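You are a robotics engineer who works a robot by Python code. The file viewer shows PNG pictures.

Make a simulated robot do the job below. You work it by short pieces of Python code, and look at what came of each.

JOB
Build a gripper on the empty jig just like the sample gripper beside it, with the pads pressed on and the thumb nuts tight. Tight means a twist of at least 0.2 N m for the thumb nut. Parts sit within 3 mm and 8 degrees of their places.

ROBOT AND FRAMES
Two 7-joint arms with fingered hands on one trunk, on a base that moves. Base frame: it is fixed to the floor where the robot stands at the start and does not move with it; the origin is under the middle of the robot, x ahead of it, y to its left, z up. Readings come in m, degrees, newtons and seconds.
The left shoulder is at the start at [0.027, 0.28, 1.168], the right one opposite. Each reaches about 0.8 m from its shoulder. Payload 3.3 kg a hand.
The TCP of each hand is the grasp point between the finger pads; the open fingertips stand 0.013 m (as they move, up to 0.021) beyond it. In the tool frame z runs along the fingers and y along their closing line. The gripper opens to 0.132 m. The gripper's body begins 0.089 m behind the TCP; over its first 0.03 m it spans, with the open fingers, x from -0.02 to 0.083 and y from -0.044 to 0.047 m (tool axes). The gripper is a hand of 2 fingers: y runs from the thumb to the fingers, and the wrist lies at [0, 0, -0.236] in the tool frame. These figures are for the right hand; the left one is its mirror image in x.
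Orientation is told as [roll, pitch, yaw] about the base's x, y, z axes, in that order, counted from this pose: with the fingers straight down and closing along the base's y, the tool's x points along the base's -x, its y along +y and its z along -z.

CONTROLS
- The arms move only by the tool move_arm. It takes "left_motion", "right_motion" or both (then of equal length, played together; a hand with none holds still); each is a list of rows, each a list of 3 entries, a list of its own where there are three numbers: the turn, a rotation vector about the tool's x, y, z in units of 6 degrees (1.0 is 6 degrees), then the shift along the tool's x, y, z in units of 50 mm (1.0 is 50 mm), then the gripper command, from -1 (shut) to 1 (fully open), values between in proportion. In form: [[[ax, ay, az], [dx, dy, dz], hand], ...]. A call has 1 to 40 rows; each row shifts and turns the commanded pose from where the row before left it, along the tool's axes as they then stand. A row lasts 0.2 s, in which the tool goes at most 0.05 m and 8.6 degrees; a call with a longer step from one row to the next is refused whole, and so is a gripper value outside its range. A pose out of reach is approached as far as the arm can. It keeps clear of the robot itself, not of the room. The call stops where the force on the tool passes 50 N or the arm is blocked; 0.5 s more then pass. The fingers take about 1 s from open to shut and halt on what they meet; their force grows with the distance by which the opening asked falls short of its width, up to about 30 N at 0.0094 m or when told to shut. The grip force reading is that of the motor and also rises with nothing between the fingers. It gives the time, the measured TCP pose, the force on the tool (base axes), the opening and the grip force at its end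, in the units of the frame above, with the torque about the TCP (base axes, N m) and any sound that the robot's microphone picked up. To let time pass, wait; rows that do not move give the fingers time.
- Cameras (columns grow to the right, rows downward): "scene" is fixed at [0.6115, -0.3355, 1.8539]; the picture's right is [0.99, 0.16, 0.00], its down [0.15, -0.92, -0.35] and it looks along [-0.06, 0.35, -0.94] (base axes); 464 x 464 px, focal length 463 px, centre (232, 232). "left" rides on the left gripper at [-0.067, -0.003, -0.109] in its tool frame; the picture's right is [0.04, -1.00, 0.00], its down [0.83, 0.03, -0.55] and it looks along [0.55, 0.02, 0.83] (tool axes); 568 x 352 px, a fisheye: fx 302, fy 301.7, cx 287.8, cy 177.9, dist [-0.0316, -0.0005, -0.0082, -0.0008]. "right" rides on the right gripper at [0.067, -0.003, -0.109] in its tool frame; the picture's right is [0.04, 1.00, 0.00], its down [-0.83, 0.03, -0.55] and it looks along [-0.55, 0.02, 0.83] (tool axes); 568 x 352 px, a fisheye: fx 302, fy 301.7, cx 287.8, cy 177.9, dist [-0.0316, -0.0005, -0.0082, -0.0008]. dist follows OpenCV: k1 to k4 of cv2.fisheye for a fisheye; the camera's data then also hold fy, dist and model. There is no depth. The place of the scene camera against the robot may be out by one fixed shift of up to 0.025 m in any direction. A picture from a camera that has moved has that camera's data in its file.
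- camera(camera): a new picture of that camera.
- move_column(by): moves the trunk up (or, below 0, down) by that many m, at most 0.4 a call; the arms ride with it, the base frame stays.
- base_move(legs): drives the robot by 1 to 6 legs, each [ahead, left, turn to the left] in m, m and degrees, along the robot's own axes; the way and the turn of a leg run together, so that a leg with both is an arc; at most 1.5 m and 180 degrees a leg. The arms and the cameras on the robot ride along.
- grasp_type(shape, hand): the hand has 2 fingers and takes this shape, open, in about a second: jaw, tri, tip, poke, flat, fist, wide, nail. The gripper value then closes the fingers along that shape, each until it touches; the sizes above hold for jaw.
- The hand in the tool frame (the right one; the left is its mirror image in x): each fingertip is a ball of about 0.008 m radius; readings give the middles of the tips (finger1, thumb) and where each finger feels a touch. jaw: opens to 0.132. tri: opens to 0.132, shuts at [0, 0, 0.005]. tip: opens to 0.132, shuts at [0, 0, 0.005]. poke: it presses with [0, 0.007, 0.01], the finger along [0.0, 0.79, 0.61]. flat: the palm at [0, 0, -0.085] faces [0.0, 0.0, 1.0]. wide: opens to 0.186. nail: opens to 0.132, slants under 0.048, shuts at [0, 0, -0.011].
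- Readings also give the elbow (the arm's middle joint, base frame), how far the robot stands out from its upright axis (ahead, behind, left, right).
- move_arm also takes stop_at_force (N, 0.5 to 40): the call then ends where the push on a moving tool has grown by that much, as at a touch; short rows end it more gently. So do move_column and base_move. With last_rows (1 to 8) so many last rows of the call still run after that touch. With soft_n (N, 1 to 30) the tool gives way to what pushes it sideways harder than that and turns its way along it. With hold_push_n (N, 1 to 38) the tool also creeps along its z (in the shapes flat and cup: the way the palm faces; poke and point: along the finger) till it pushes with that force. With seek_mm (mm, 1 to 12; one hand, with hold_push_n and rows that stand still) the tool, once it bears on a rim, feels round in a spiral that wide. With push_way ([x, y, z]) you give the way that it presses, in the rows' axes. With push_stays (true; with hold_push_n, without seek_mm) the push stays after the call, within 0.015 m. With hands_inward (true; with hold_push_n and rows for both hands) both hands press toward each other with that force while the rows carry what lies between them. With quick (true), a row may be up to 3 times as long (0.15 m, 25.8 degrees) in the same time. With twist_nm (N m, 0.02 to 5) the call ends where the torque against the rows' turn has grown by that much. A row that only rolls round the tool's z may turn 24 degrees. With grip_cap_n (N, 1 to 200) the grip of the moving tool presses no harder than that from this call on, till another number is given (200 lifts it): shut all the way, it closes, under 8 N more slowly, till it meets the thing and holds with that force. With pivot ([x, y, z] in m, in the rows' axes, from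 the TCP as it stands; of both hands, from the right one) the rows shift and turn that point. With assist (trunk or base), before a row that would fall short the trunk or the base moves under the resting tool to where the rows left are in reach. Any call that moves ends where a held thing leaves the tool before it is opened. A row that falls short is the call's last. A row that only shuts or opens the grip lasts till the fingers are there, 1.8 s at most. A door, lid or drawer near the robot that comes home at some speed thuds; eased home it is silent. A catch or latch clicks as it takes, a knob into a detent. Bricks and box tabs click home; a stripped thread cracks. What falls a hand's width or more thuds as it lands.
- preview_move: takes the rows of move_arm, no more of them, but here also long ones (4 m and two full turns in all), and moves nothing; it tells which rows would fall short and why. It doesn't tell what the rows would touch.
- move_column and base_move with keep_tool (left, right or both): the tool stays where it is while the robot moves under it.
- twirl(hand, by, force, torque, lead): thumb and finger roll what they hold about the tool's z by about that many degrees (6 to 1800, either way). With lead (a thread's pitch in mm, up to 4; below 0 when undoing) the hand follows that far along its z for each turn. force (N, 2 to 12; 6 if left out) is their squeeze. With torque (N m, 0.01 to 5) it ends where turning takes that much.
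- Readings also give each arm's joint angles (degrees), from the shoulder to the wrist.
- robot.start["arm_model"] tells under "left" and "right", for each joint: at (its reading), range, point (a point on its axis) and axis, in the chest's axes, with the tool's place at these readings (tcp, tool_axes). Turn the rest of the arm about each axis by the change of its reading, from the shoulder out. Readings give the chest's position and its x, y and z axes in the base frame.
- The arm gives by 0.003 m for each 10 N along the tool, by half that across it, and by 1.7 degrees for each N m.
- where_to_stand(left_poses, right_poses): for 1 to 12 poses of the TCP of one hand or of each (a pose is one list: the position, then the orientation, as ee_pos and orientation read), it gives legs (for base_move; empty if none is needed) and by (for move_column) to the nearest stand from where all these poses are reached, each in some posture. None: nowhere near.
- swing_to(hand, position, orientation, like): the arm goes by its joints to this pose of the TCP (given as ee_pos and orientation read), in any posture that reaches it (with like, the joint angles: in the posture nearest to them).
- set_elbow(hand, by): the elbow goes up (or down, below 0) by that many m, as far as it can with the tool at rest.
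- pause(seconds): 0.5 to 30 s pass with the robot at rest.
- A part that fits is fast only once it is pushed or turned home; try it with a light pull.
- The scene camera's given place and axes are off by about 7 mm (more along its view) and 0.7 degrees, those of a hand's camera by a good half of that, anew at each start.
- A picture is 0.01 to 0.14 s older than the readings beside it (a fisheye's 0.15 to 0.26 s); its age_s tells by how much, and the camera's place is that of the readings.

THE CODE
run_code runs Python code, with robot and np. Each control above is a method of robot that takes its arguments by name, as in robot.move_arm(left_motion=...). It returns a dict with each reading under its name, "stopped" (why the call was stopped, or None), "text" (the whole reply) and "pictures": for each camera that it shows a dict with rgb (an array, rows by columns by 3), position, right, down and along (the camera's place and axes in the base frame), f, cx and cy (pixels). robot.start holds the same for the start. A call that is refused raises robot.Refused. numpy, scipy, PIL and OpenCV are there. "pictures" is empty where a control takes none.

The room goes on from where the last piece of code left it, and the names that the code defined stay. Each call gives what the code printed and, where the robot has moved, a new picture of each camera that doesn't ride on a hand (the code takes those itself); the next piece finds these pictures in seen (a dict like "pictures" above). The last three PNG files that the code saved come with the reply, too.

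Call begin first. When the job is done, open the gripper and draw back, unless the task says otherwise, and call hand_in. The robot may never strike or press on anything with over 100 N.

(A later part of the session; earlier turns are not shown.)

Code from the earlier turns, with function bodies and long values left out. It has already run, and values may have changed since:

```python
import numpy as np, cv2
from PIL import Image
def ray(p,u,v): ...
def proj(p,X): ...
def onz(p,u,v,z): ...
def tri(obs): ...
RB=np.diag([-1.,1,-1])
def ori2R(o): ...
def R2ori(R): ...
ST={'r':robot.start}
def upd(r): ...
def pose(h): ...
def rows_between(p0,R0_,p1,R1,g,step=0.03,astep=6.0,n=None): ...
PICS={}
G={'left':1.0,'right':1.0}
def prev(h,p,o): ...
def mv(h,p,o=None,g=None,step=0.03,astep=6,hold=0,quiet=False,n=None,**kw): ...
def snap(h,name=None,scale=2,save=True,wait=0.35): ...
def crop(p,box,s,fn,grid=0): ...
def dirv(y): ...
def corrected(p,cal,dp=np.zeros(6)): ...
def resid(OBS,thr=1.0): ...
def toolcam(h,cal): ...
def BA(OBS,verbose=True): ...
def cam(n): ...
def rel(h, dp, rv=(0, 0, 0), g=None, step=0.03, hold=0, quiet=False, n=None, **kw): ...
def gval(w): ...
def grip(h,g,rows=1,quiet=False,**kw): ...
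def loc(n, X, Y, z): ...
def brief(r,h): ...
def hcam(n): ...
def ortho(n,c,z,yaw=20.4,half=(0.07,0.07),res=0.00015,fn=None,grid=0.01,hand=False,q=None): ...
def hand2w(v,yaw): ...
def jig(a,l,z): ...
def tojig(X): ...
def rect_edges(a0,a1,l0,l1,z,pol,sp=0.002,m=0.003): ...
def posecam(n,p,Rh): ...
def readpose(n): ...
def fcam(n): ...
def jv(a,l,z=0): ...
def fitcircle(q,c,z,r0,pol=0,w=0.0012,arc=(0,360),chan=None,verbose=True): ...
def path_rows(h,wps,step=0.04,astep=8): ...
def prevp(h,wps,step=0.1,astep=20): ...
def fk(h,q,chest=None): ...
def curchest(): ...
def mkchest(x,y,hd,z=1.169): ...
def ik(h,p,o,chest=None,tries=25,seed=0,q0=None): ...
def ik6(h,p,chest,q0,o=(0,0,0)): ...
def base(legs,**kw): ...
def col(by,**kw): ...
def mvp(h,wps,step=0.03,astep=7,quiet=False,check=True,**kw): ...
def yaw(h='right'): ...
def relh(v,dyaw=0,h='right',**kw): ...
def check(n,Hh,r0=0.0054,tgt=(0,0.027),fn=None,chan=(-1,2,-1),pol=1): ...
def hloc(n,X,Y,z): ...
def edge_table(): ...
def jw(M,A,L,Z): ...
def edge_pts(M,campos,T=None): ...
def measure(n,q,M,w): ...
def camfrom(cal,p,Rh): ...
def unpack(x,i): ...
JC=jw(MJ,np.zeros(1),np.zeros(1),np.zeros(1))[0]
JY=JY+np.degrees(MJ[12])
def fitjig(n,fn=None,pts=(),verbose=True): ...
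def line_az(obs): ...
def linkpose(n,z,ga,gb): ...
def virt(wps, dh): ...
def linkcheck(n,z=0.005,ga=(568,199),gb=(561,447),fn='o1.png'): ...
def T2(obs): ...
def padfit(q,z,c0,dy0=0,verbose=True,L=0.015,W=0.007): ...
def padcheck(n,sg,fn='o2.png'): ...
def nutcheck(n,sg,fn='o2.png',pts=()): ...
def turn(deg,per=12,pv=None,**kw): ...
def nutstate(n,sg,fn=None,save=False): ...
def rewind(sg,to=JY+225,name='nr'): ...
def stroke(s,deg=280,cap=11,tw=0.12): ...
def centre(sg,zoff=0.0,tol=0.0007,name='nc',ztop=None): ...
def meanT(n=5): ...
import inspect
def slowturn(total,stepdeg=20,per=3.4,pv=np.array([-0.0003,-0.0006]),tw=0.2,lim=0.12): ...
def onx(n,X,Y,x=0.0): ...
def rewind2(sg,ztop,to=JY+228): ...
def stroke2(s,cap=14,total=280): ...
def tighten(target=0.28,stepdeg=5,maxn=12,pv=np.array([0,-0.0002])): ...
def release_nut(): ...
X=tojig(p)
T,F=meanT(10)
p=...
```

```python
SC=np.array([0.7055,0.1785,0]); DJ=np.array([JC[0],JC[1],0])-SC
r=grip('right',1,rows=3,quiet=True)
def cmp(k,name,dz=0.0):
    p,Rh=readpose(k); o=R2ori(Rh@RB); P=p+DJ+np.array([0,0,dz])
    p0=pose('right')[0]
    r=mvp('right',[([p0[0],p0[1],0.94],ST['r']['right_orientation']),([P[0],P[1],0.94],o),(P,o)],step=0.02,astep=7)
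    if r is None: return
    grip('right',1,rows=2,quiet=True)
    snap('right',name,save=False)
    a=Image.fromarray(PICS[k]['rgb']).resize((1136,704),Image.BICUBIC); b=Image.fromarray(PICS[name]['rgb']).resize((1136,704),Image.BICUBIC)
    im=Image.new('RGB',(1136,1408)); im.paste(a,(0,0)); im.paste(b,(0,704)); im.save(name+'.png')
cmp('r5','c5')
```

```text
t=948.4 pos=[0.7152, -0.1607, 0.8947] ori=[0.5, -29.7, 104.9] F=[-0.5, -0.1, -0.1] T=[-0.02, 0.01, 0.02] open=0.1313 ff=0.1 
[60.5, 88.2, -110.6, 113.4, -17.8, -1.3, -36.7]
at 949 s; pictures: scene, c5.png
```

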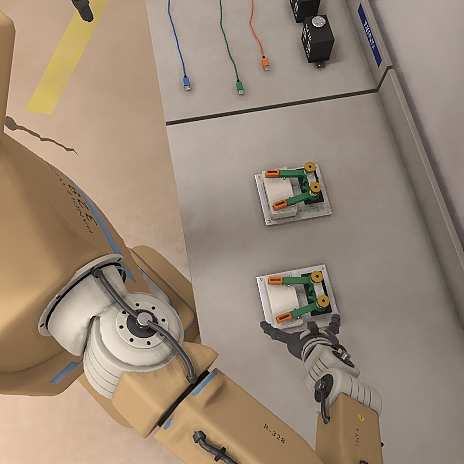

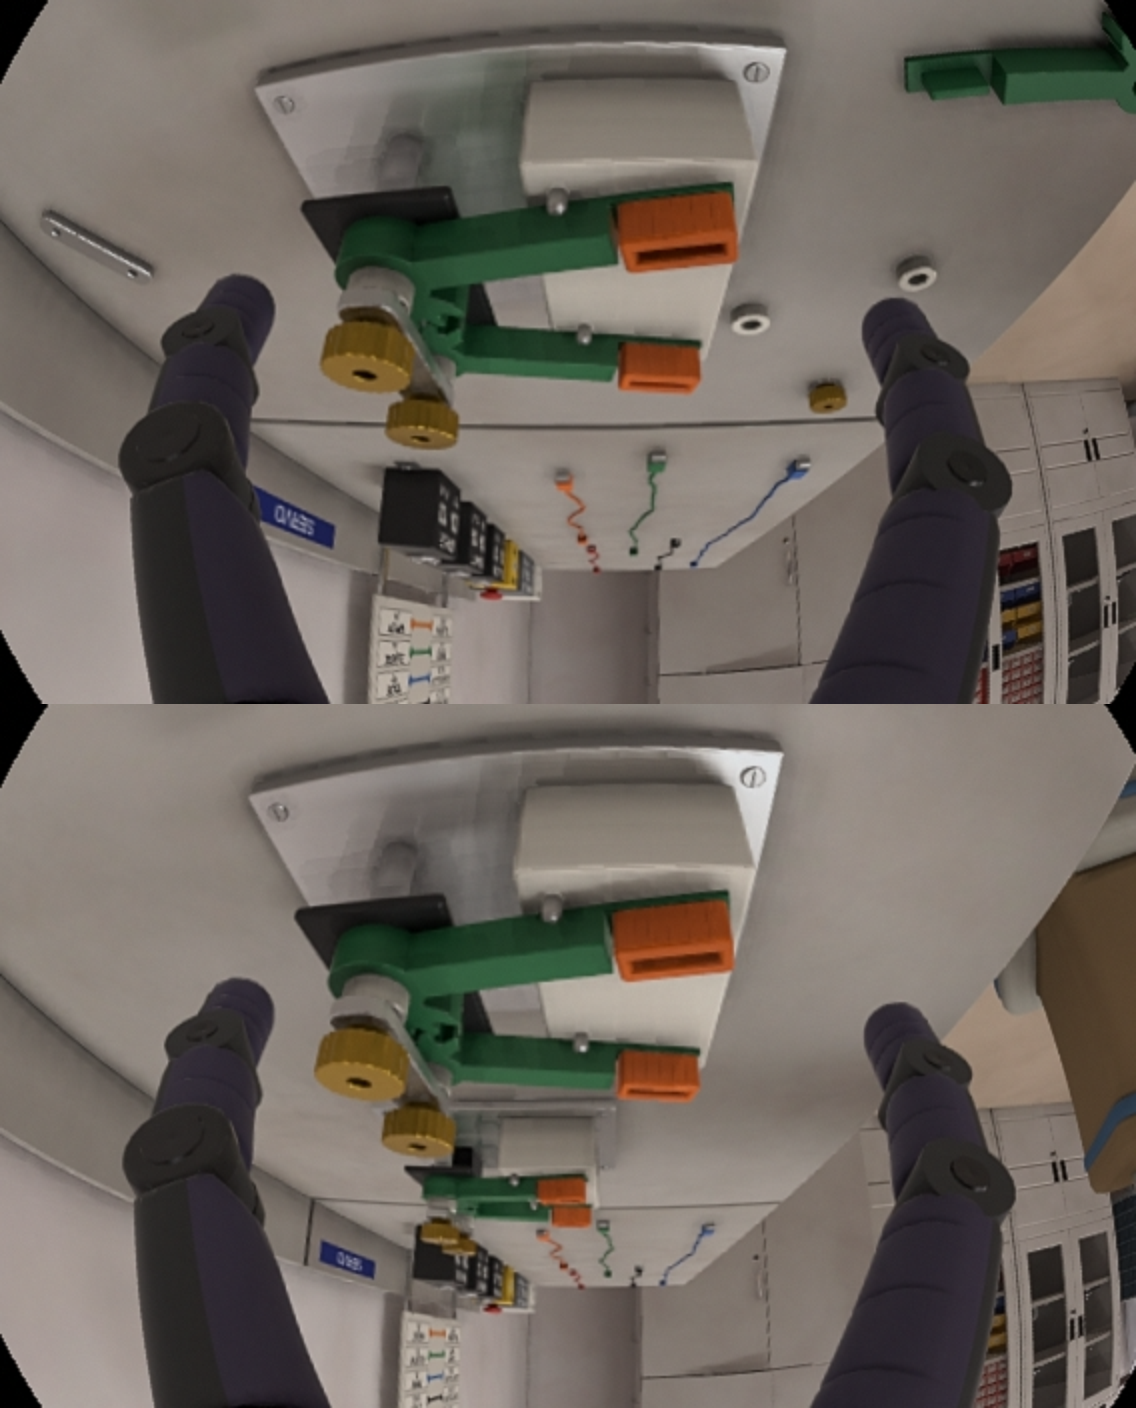

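```python
cmp('r4','c4',dz=0.0)
```

```text
t=953.0 pos=[0.685, -0.1088, 0.9019] ori=[0.9, -25.8, 19.2] F=[-0.4, -0.2, 0.9] T=[0.0, -0.05, -0.03] open=0.1313 ff=0.0 
[85.1, 30.2, -135.8, 128.7, -73.9, -51.7, 140.7]
at 953 s; pictures: scene, c4.png
```

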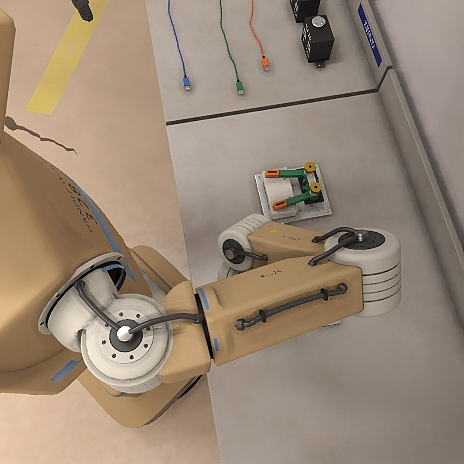

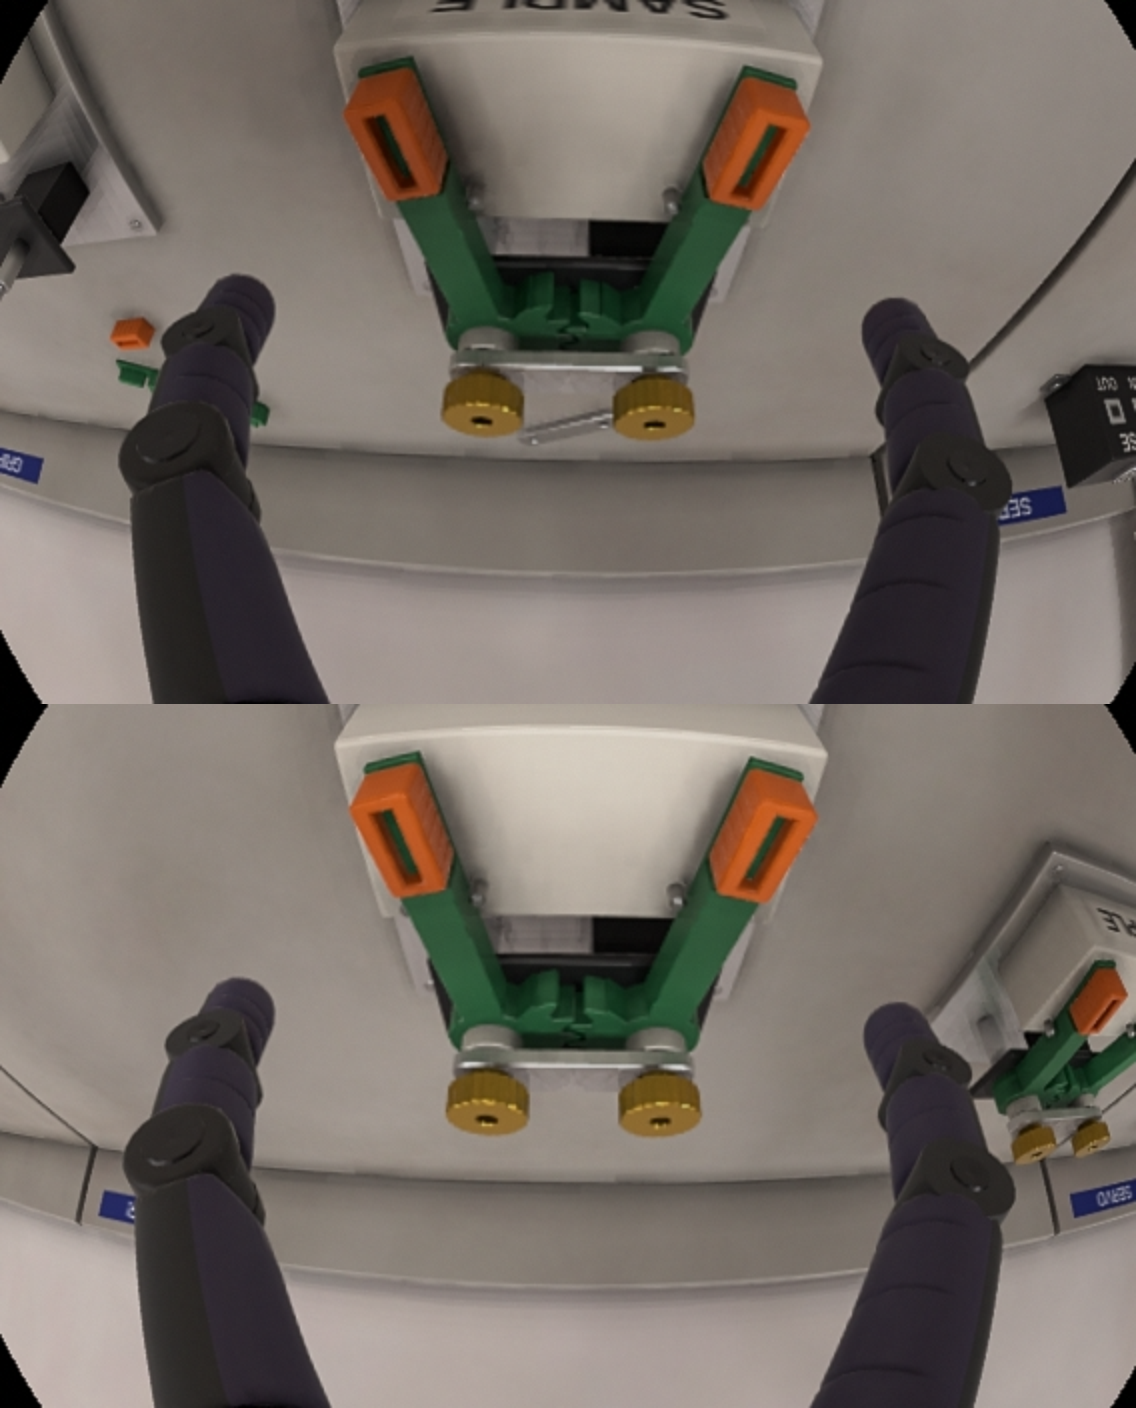

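```python
PR=loc('c4',402,145,0.8625); PL=loc('c4',766,148,0.8625)
print(tojig(PR),tojig(PL))
p0=pose('right')[0]
G['right']=gval(0.034)
r=mvp('right',[([p0[0],p0[1],0.925],[0,0,JY]),([PR[0],PR[1],0.925],[0,0,JY+10]),([PR[0],PR[1],0.885],[0,0,JY+10])],step=0.015,astep=6)
grip('right',gval(0.034),rows=2,quiet=True)
snap('right','pp1'); z=pose('right')[0][2]
c,dy=padfit(hcam('pp1'),0.8625-z,[0,0])
```

```text
[-0.0861 -0.0401  0.8625] [-0.0872  0.0409  0.8625]
t=956.1 pos=[0.6817, -0.1489, 0.8844] ori=[0.0, 0.0, 30.5] F=[0.8, -0.5, -0.4] T=[-0.02, 0.02, 0.02] open=0.0347 ff=0.2 
[84.0, 58.5, -122.5, 119.1, -57.3, -20.5, 80.8]
pad centre [  3.65  -2.82 -23.  ] dyaw -0.34 width 14.5 slot near end to far end 26.45
at 957 s; pictures: scene, pp1.png
```

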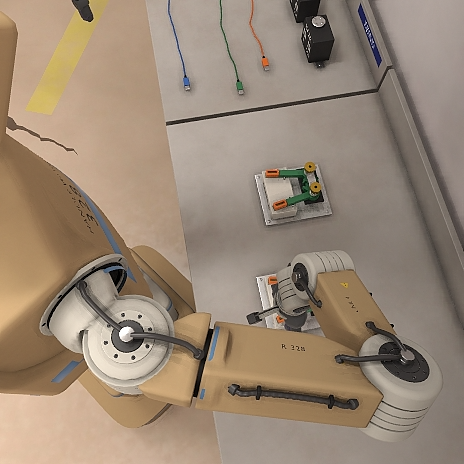

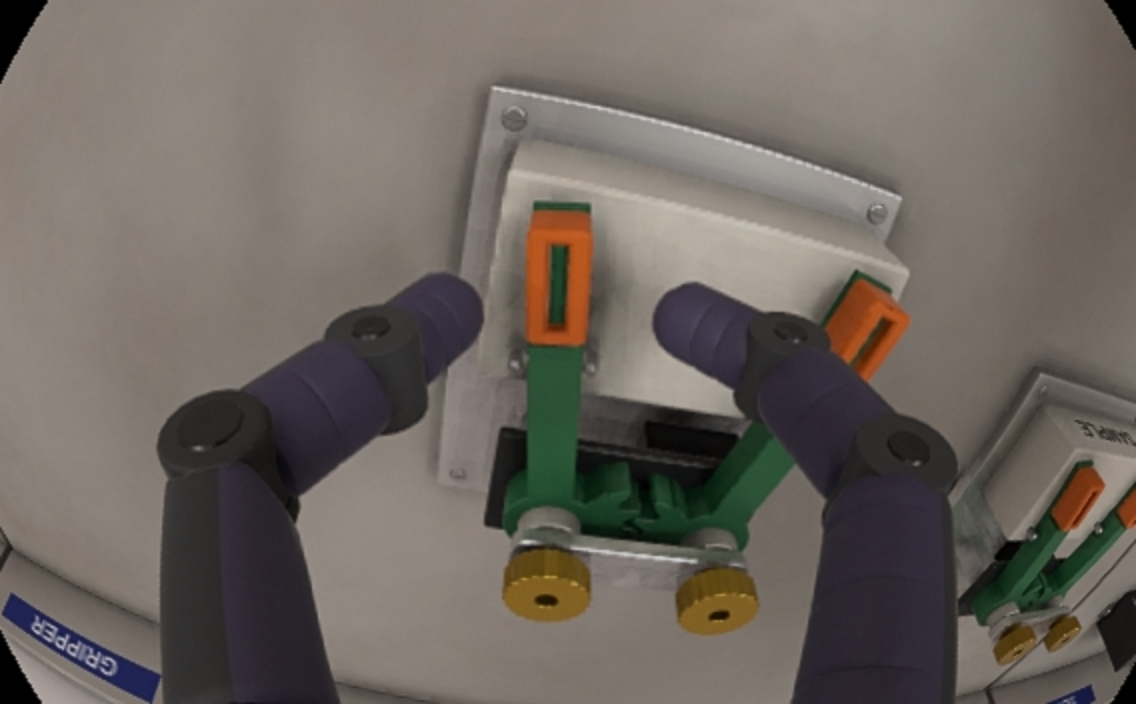

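```python
def pullpad(name):
    for it in range(2):
        snap('right',name,save=False); z=pose('right')[0][2]
        c,dy=padfit(hcam(name),0.8625-z,[0,0])
        if it==0: relh([c[0],c[1],0.872-z],step=0.003,hold=1,quiet=True)
        else: r=relh([0.8*c[0],0.8*c[1],0.863-z],step=0.0015,stop_at_force=3)
    grip('right',gval(0.022),rows=3,quiet=True)
    grip('right',-1,rows=2,grip_cap_n=5)
    T,F0=meanT(5); z0=pose('right')[0][2]; snap('right',name+'a',save=False); print('before',F0.round(2),z0)
    r=relh([0,0,0.004],step=0.0003,stop_at_force=2)
    T,F=meanT(5); print('after',F.round(2),pose('right')[0][2]); snap('right',name+'b')
pullpad('pr')
```

```text
pad centre [  3.65  -2.82 -23.  ] dyaw -0.33 width 14.55 slot near end to far end 26.5
pad centre [-1.45  0.35 -7.5 ] dyaw -0.31 width 14.35 slot near end to far end 25.95
t=959.7 pos=[0.6857, -0.149, 0.8649] ori=[0.0, 0.0, 30.5] F=[-0.1, 0.1, 0.2] T=[0.0, 0.0, 0.01] open=0.0345 ff=0.1 
t=962.2 pos=[0.6859, -0.149, 0.865] ori=[0.1, 0.0, 30.5] F=[-0.4, 0.3, 0.9] T=[0.02, -0.04, 0.02] open=0.011 ff=5.4 right_mean force: [-0.02, 0.02, 0.06]|right_touch: [[0.0, 0.0076, 0.0046], [-0.0001, -0.0069, 0.0044]]
[[-0.0005, 0.0125, 0.0051], [0.0, -0.014, 0.004]]
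before [ 0.22  0.06 -0.08] 0.865
t=967.1 pos=[0.6866, -0.1495, 0.8673] ori=[0.1, 0.0, 30.5] F=[-0.3, -0.6, -0.2] T=[0.01, -0.02, -0.01] open=0.0104 ff=4.5 stopped in row 14 (right hand): the force on the tool changed by as much as was asked; the commanded pose now lies on the row's line, as far along as the tool got|right_touch: [[-0.0002, 0.0076, 0.0052], [0.0, -0.0066, 0.0047]]
after [-0.92 -0.34 -1.66] 0.8673
at 969 s; pictures: scene, prb.png
```

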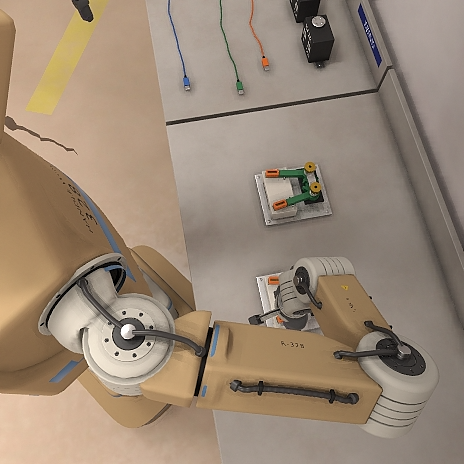

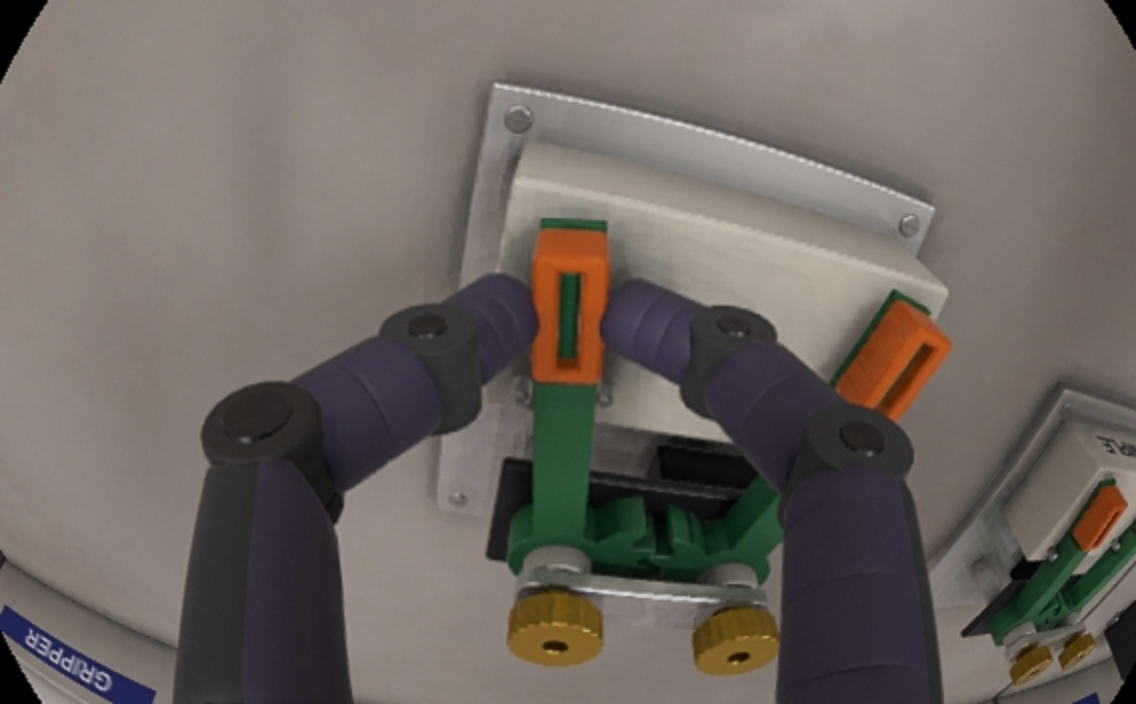

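```python
r=relh([0,0,-0.003],step=0.0005,stop_at_force=3)
grip('right',gval(0.034),rows=4,quiet=True)
r=relh([0,0,0.04],step=0.008,quiet=True)
PL2=jig(-0.083,0.0416,0)
r=mvp('right',[([PL2[0],PL2[1],0.905],[0,0,JY-10]),([PL2[0],PL2[1],0.885],[0,0,JY-10])],step=0.012,astep=6)
if r is not None:
    grip('right',gval(0.034),rows=2,quiet=True)
    pullpad('pl')
```

```text
t=970.3 pos=[0.6859, -0.1491, 0.8651] ori=[0.0, -0.1, 30.5] F=[-0.1, 0.3, 0.5] T=[-0.01, -0.02, 0.0] open=0.0103 ff=4.7 right_touch: [[0.0006, 0.0065, 0.0048], [-0.0005, -0.0075, 0.0045]]
t=975.9 pos=[0.6556, -0.0738, 0.8834] ori=[-0.5, 0.0, 10.8] F=[-0.5, -0.5, 1.2] T=[-0.03, 0.0, 0.0] open=0.0322 ff=0.0 
[82.3, 42.5, -117.4, 109.7, -60.9, -16.0, 109.3]
pad centre [ -0.65   1.67 -21.2 ] dyaw 0.1 width 14.5 slot near end to far end 26.25
pad centre [-1.5   0.08 -9.5 ] dyaw -0.21 width 14.25 slot near end to far end 25.95
t=979.3 pos=[0.6547, -0.0709, 0.8628] ori=[-0.4, 0.0, 10.8] F=[-0.3, 0.1, -0.2] T=[-0.01, -0.02, 0.03] open=0.0322 ff=0.1 
t=981.5 pos=[0.6549, -0.0708, 0.8628] ori=[-0.4, 0.0, 10.8] F=[0.8, -0.7, -0.2] T=[0.02, -0.04, -0.03] open=0.0105 ff=4.4 right_mean force: [-0.07, 0.15, 0.27]|right_touch: [[-0.0001, 0.0064, 0.0053], [0.0, -0.0084, 0.0037]]
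[[0.0001, 0.014, 0.005], [-0.0001, -0.0147, 0.0044]]
before [-0.14 -0.48  0.1 ] 0.8629
t=985.4 pos=[0.6543, -0.0715, 0.8654] ori=[-0.4, 0.0, 10.8] F=[2.1, 1.1, 0.0] T=[0.0, -0.01, -0.01] open=0.0103 ff=5.2 stopped in row 10 (right hand): the force on the tool changed by as much as was asked; the commanded pose now lies on the row's line, as far along as the tool got|right_touch: [[0.0012, 0.0072, 0.0051], [0.0003, -0.0064, 0.0048]]
after [ 2.02  0.42 -0.9 ] 0.8654
at 987 s; pictures: scene, plb.png
```

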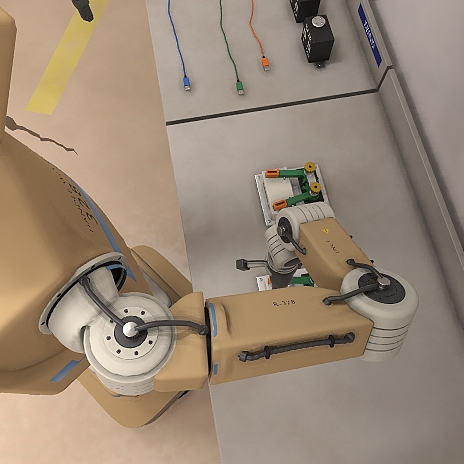

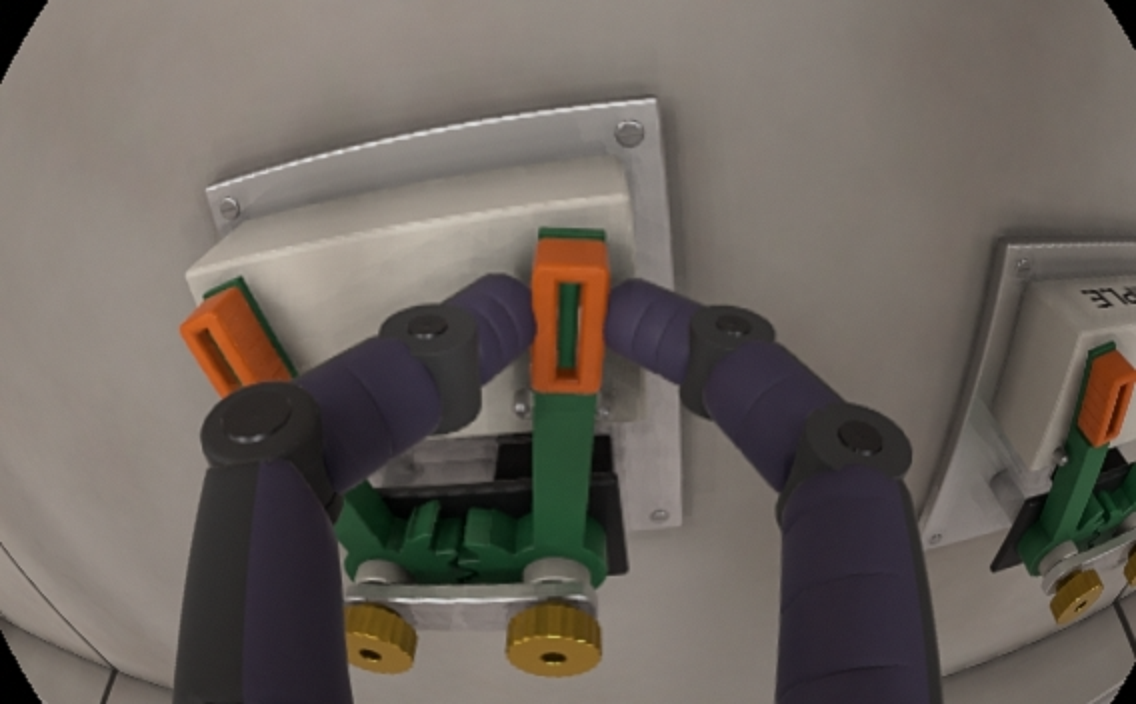

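```python
r=relh([0,0,0.002],step=0.0003,stop_at_force=1.5)
T,F=meanT(6); print('pull',F.round(2),pose('right')[0][2]); snap('right','plc',save=False)
z=pose('right')[0][2]
r=relh([0,0,0.862-z],step=0.0005,stop_at_force=4)
grip('right',gval(0.034),rows=4,quiet=True)
r=relh([0,0,0.05],step=0.008,quiet=True)
ims=[Image.fromarray(PICS[k]['rgb'][100:230,240:330]).resize((360,520),Image.BICUBIC) for k in ['pla','plb','plc','pra','prb']]
im=Image.new('RGB',(1800,520))
for i,a in enumerate(ims): im.paste(a,(360*i,0))
im.save('pads.png')
r=grip('right',1,rows=3,quiet=True)
cmp('r4','c4b',dz=0.0)
```

```text
t=989.1 pos=[0.6545, -0.071, 0.865] ori=[-0.4, 0.0, 10.8] F=[0.0, 0.6, -1.4] T=[0.01, 0.03, -0.01] open=0.0099 ff=5.1 stopped in row 7 (right hand): the force on the tool changed by as much as was asked; the commanded pose now lies on the row's line, as far along as the tool got|right_touch: [[0.0005, 0.0068, 0.0059], [0.0, -0.008, 0.0048]]
pull [ 1.8   0.08 -0.87] 0.8651
t=992.6 pos=[0.6558, -0.0706, 0.8644] ori=[-0.4, 0.0, 10.8] F=[0.4, 0.2, 0.6] T=[-0.01, 0.0, 0.0] open=0.0099 ff=4.7 right_touch: [[-0.0009, 0.0069, 0.0061], [0.0, -0.0069, 0.0049]]
t=999.7 pos=[0.6823, -0.1059, 0.9019] ori=[0.6, -25.6, 19.7] F=[0.7, 0.0, -0.5] T=[-0.01, 0.01, -0.03] open=0.1303 ff=0.0 
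[84.9, 29.1, -136.0, 128.4, -73.9, -51.3, 141.1]
at 1000 s; pictures: scene, pads.png, c4b.png
```

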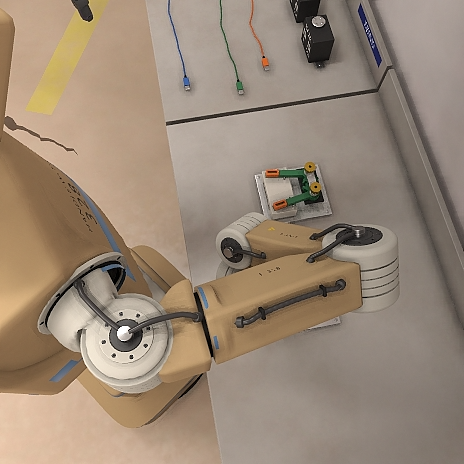

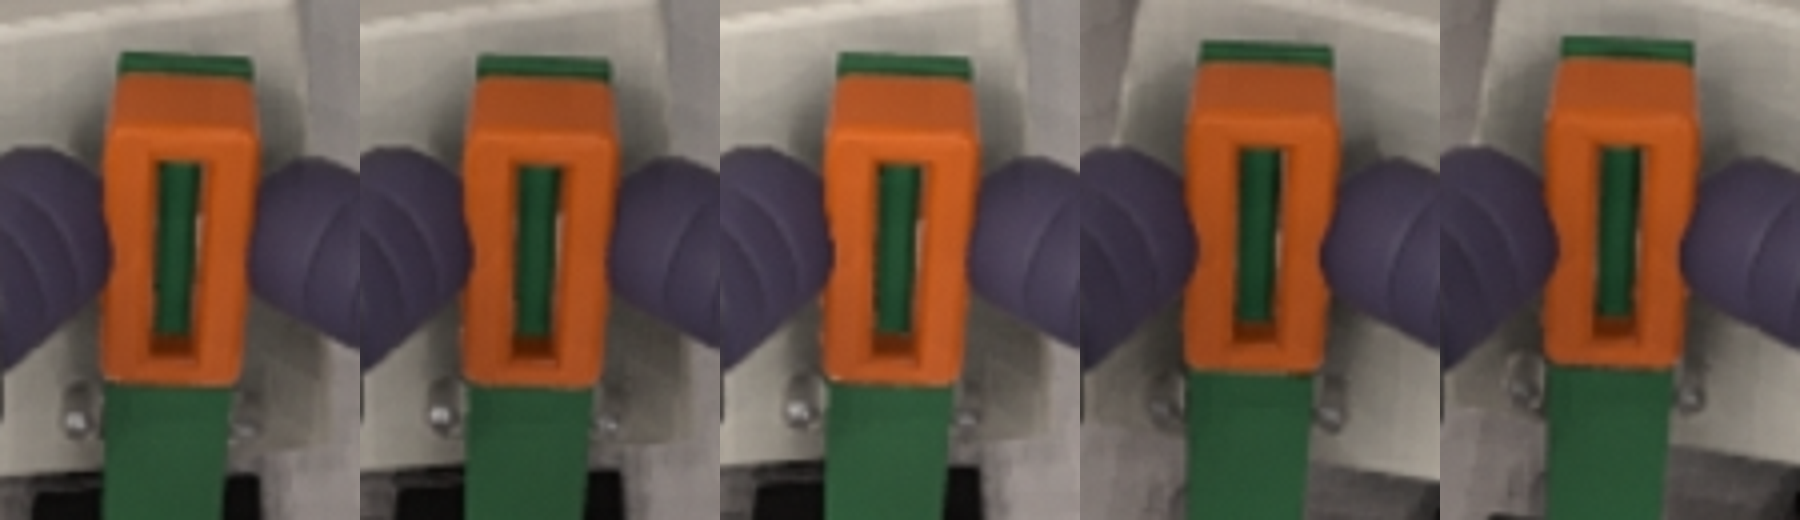

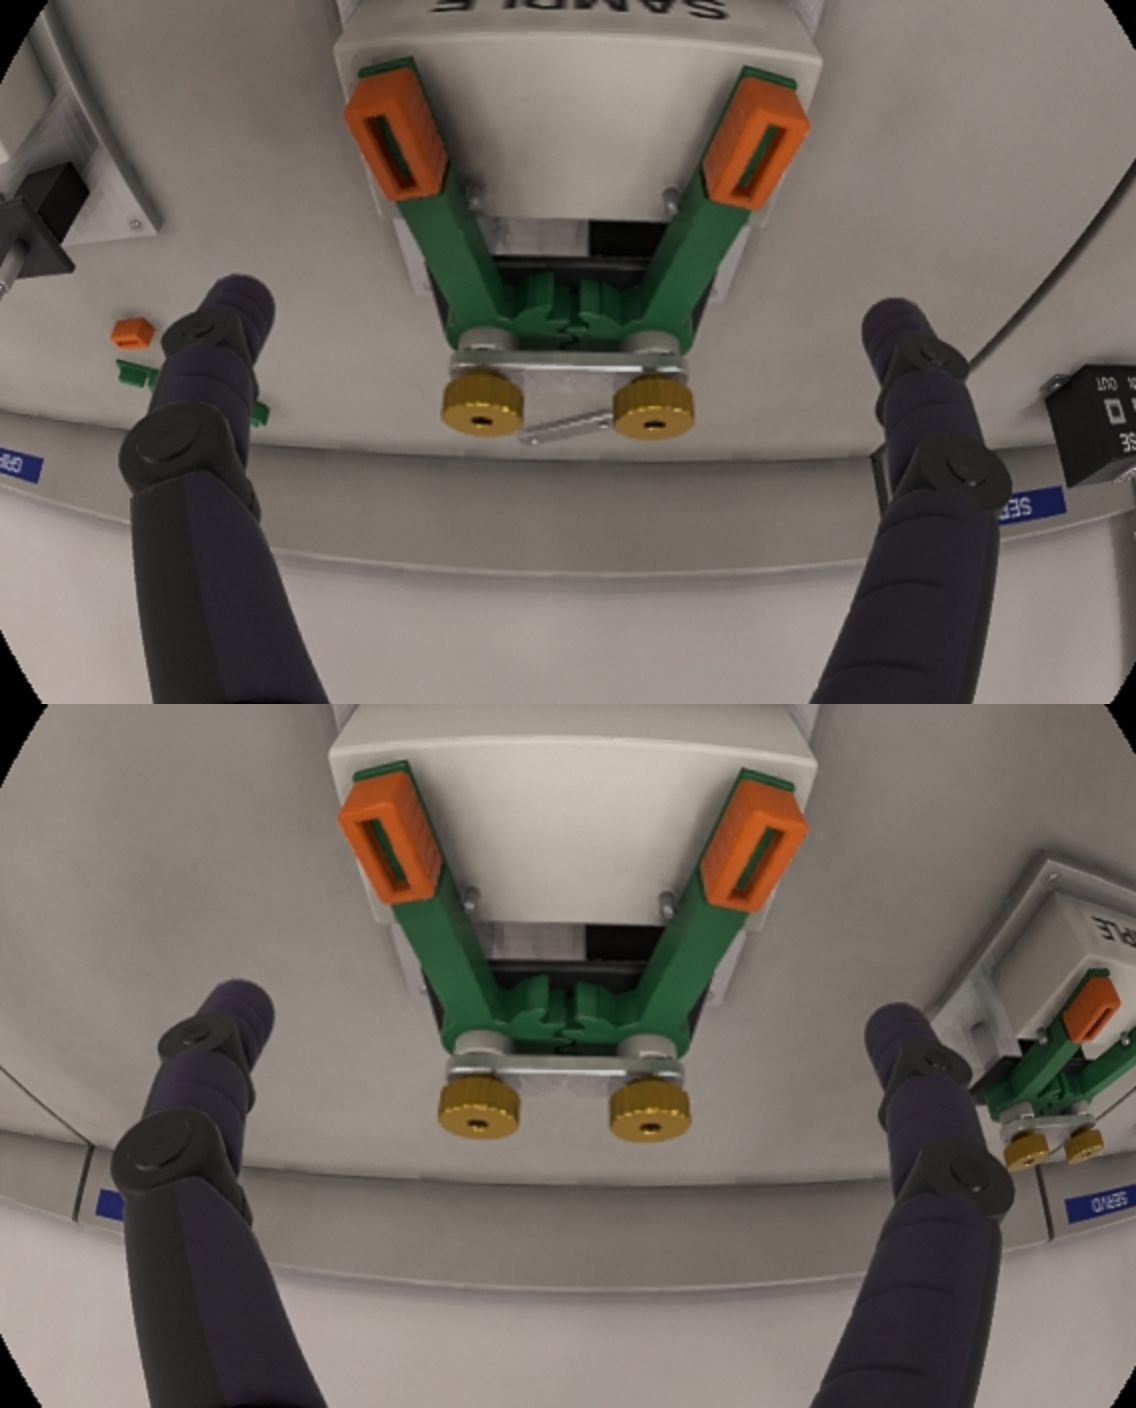

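```python
p0=pose('right')[0]
r=mvp('right',[([p0[0],p0[1],0.945],[0,0,JY+10]),([0.66,-0.27,0.97],[0,0,JY+40])],step=0.02,astep=6)
r=col(0.10)
r=upd(robot.pause(seconds=2))
snap('right','fin')
q=robot.camera(camera='scene')['pictures']['scene']
Image.fromarray(q['rgb'][130:360,200:400]).resize((800,920),Image.BICUBIC).save('fin_scene.png')
print(r['right_ee_pos'],r['right_opening'],r['left_ee_pos'],r['left_opening'])
```

```text
NOT MOVED: 5 right hand would fall short: row 5 (row 5: joint 3, 4 at its end (1 is at the shoulder); short by 0.027 m and 5.0 degrees; the last pose is in reach with the trunk moved by 0.05 m; with assist the robot looks for a place from which the rows are in reach)
col chest [0.2418, -0.1558, 1.4357] R [0.6822, -0.107, 1.0015] [0.6, -25.6, 19.7] [77.4, 35.0, -124.0, 127.9, -83.8, -52.8, 139.0] stopped None
[0.6822, -0.1073, 1.002] 0.1303 [0.2437, 0.1881, 1.4367] 0.1319
at 1004 s; pictures: scene, fin.png, fin_scene.png
```

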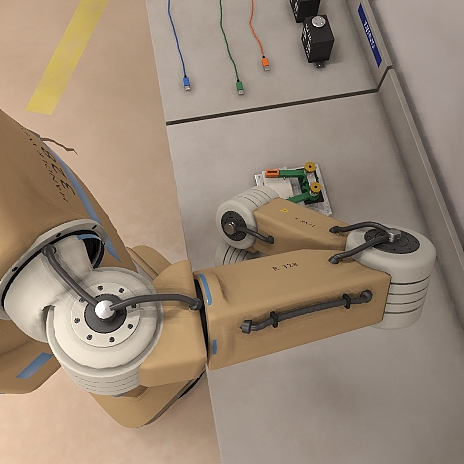

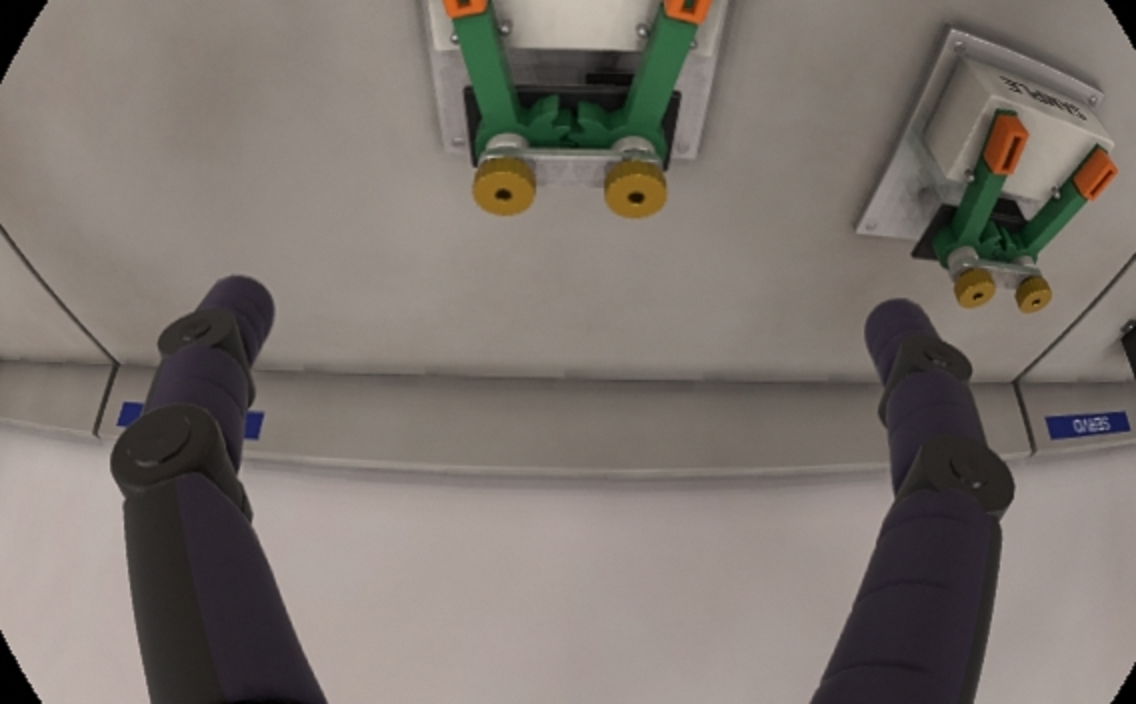

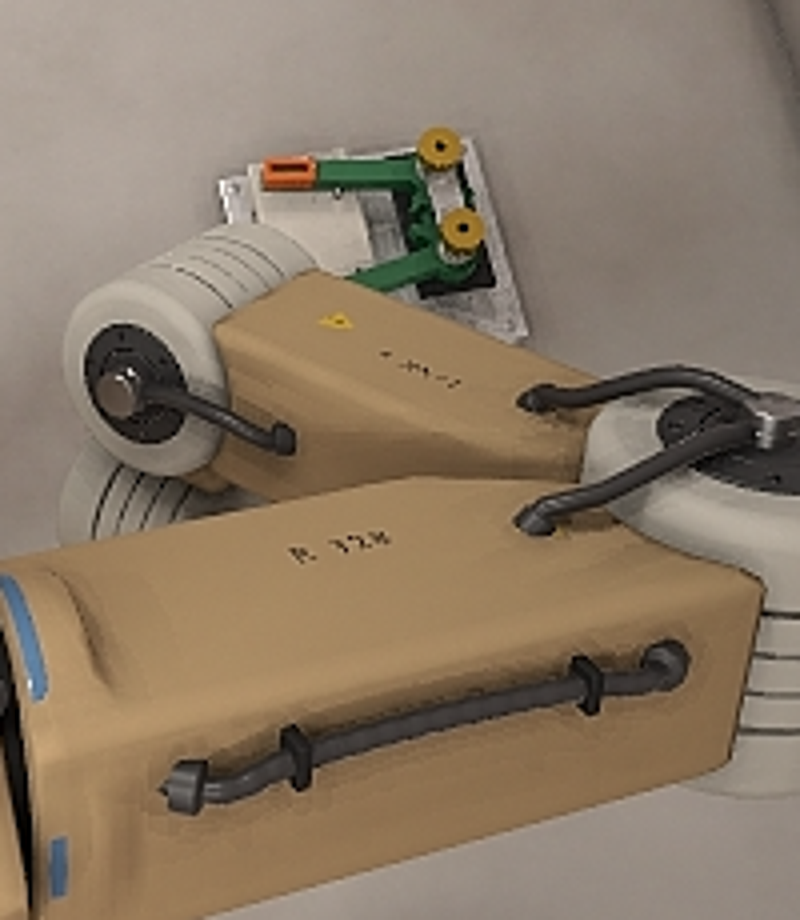

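```python
for tgt in ([0.70,-0.30,1.0],[0.72,-0.26,1.0],[0.74,-0.22,1.0]):
    r=mvp('right',[(tgt,[0,0,60])],step=0.02,astep=6)
    if r is not None: break
r=upd(robot.pause(seconds=2))
q=robot.camera(camera='scene')['pictures']['scene']
Image.fromarray(q['rgb'][130:360,200:400]).resize((800,920),Image.BICUBIC).save('fin_scene.png')
print(r['right_ee_pos'],r['right_opening'],r['right_ft_force'])
```

```text
t=1006.4 pos=[0.6983, -0.3011, 0.9988] ori=[0.0, 0.2, 60.0] F=[-0.7, -0.1, -0.1] T=[0.02, -0.03, 0.02] open=0.1303 ff=0.0 
[77.5, 93.8, -121.0, 127.8, -52.8, -24.3, 21.2]
[0.6984, -0.3012, 0.9988] 0.1303 [0.0, -0.1, 0.1]
at 1008 s; pictures: scene, fin_scene.png
```

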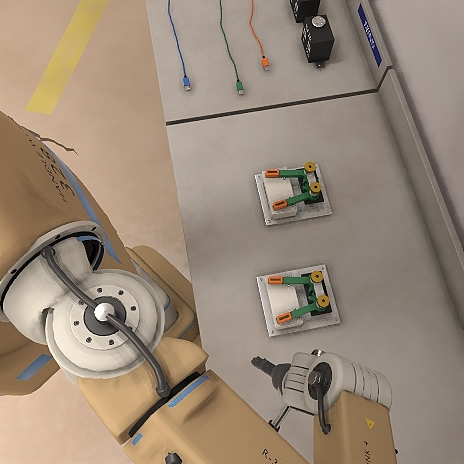

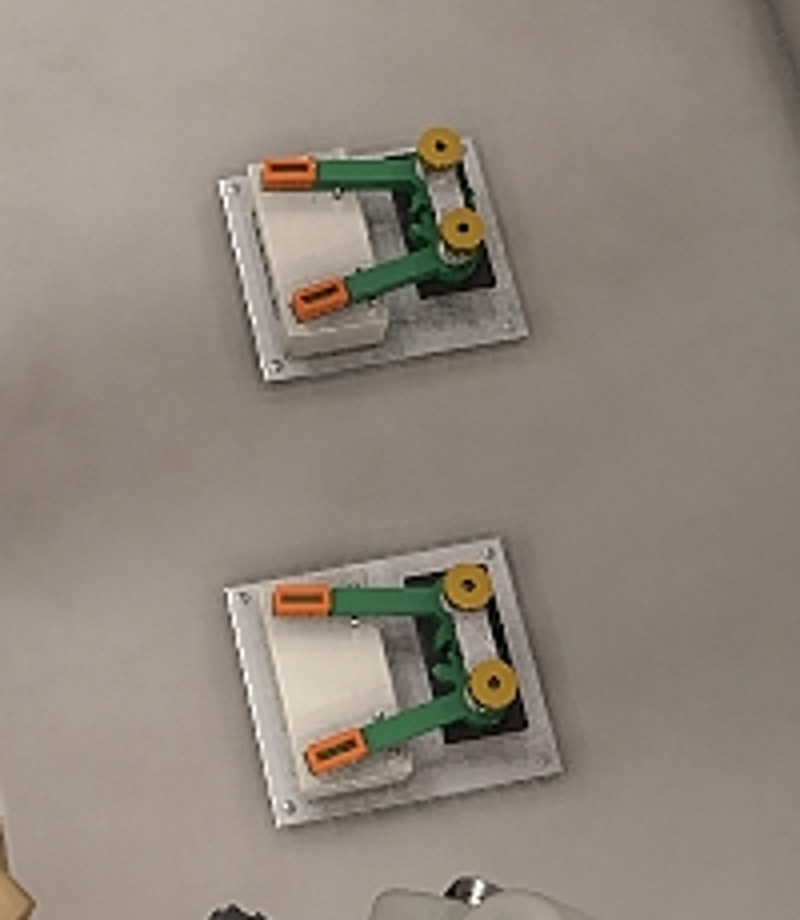

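Request:
hand_in()

```text
Handed in.
```

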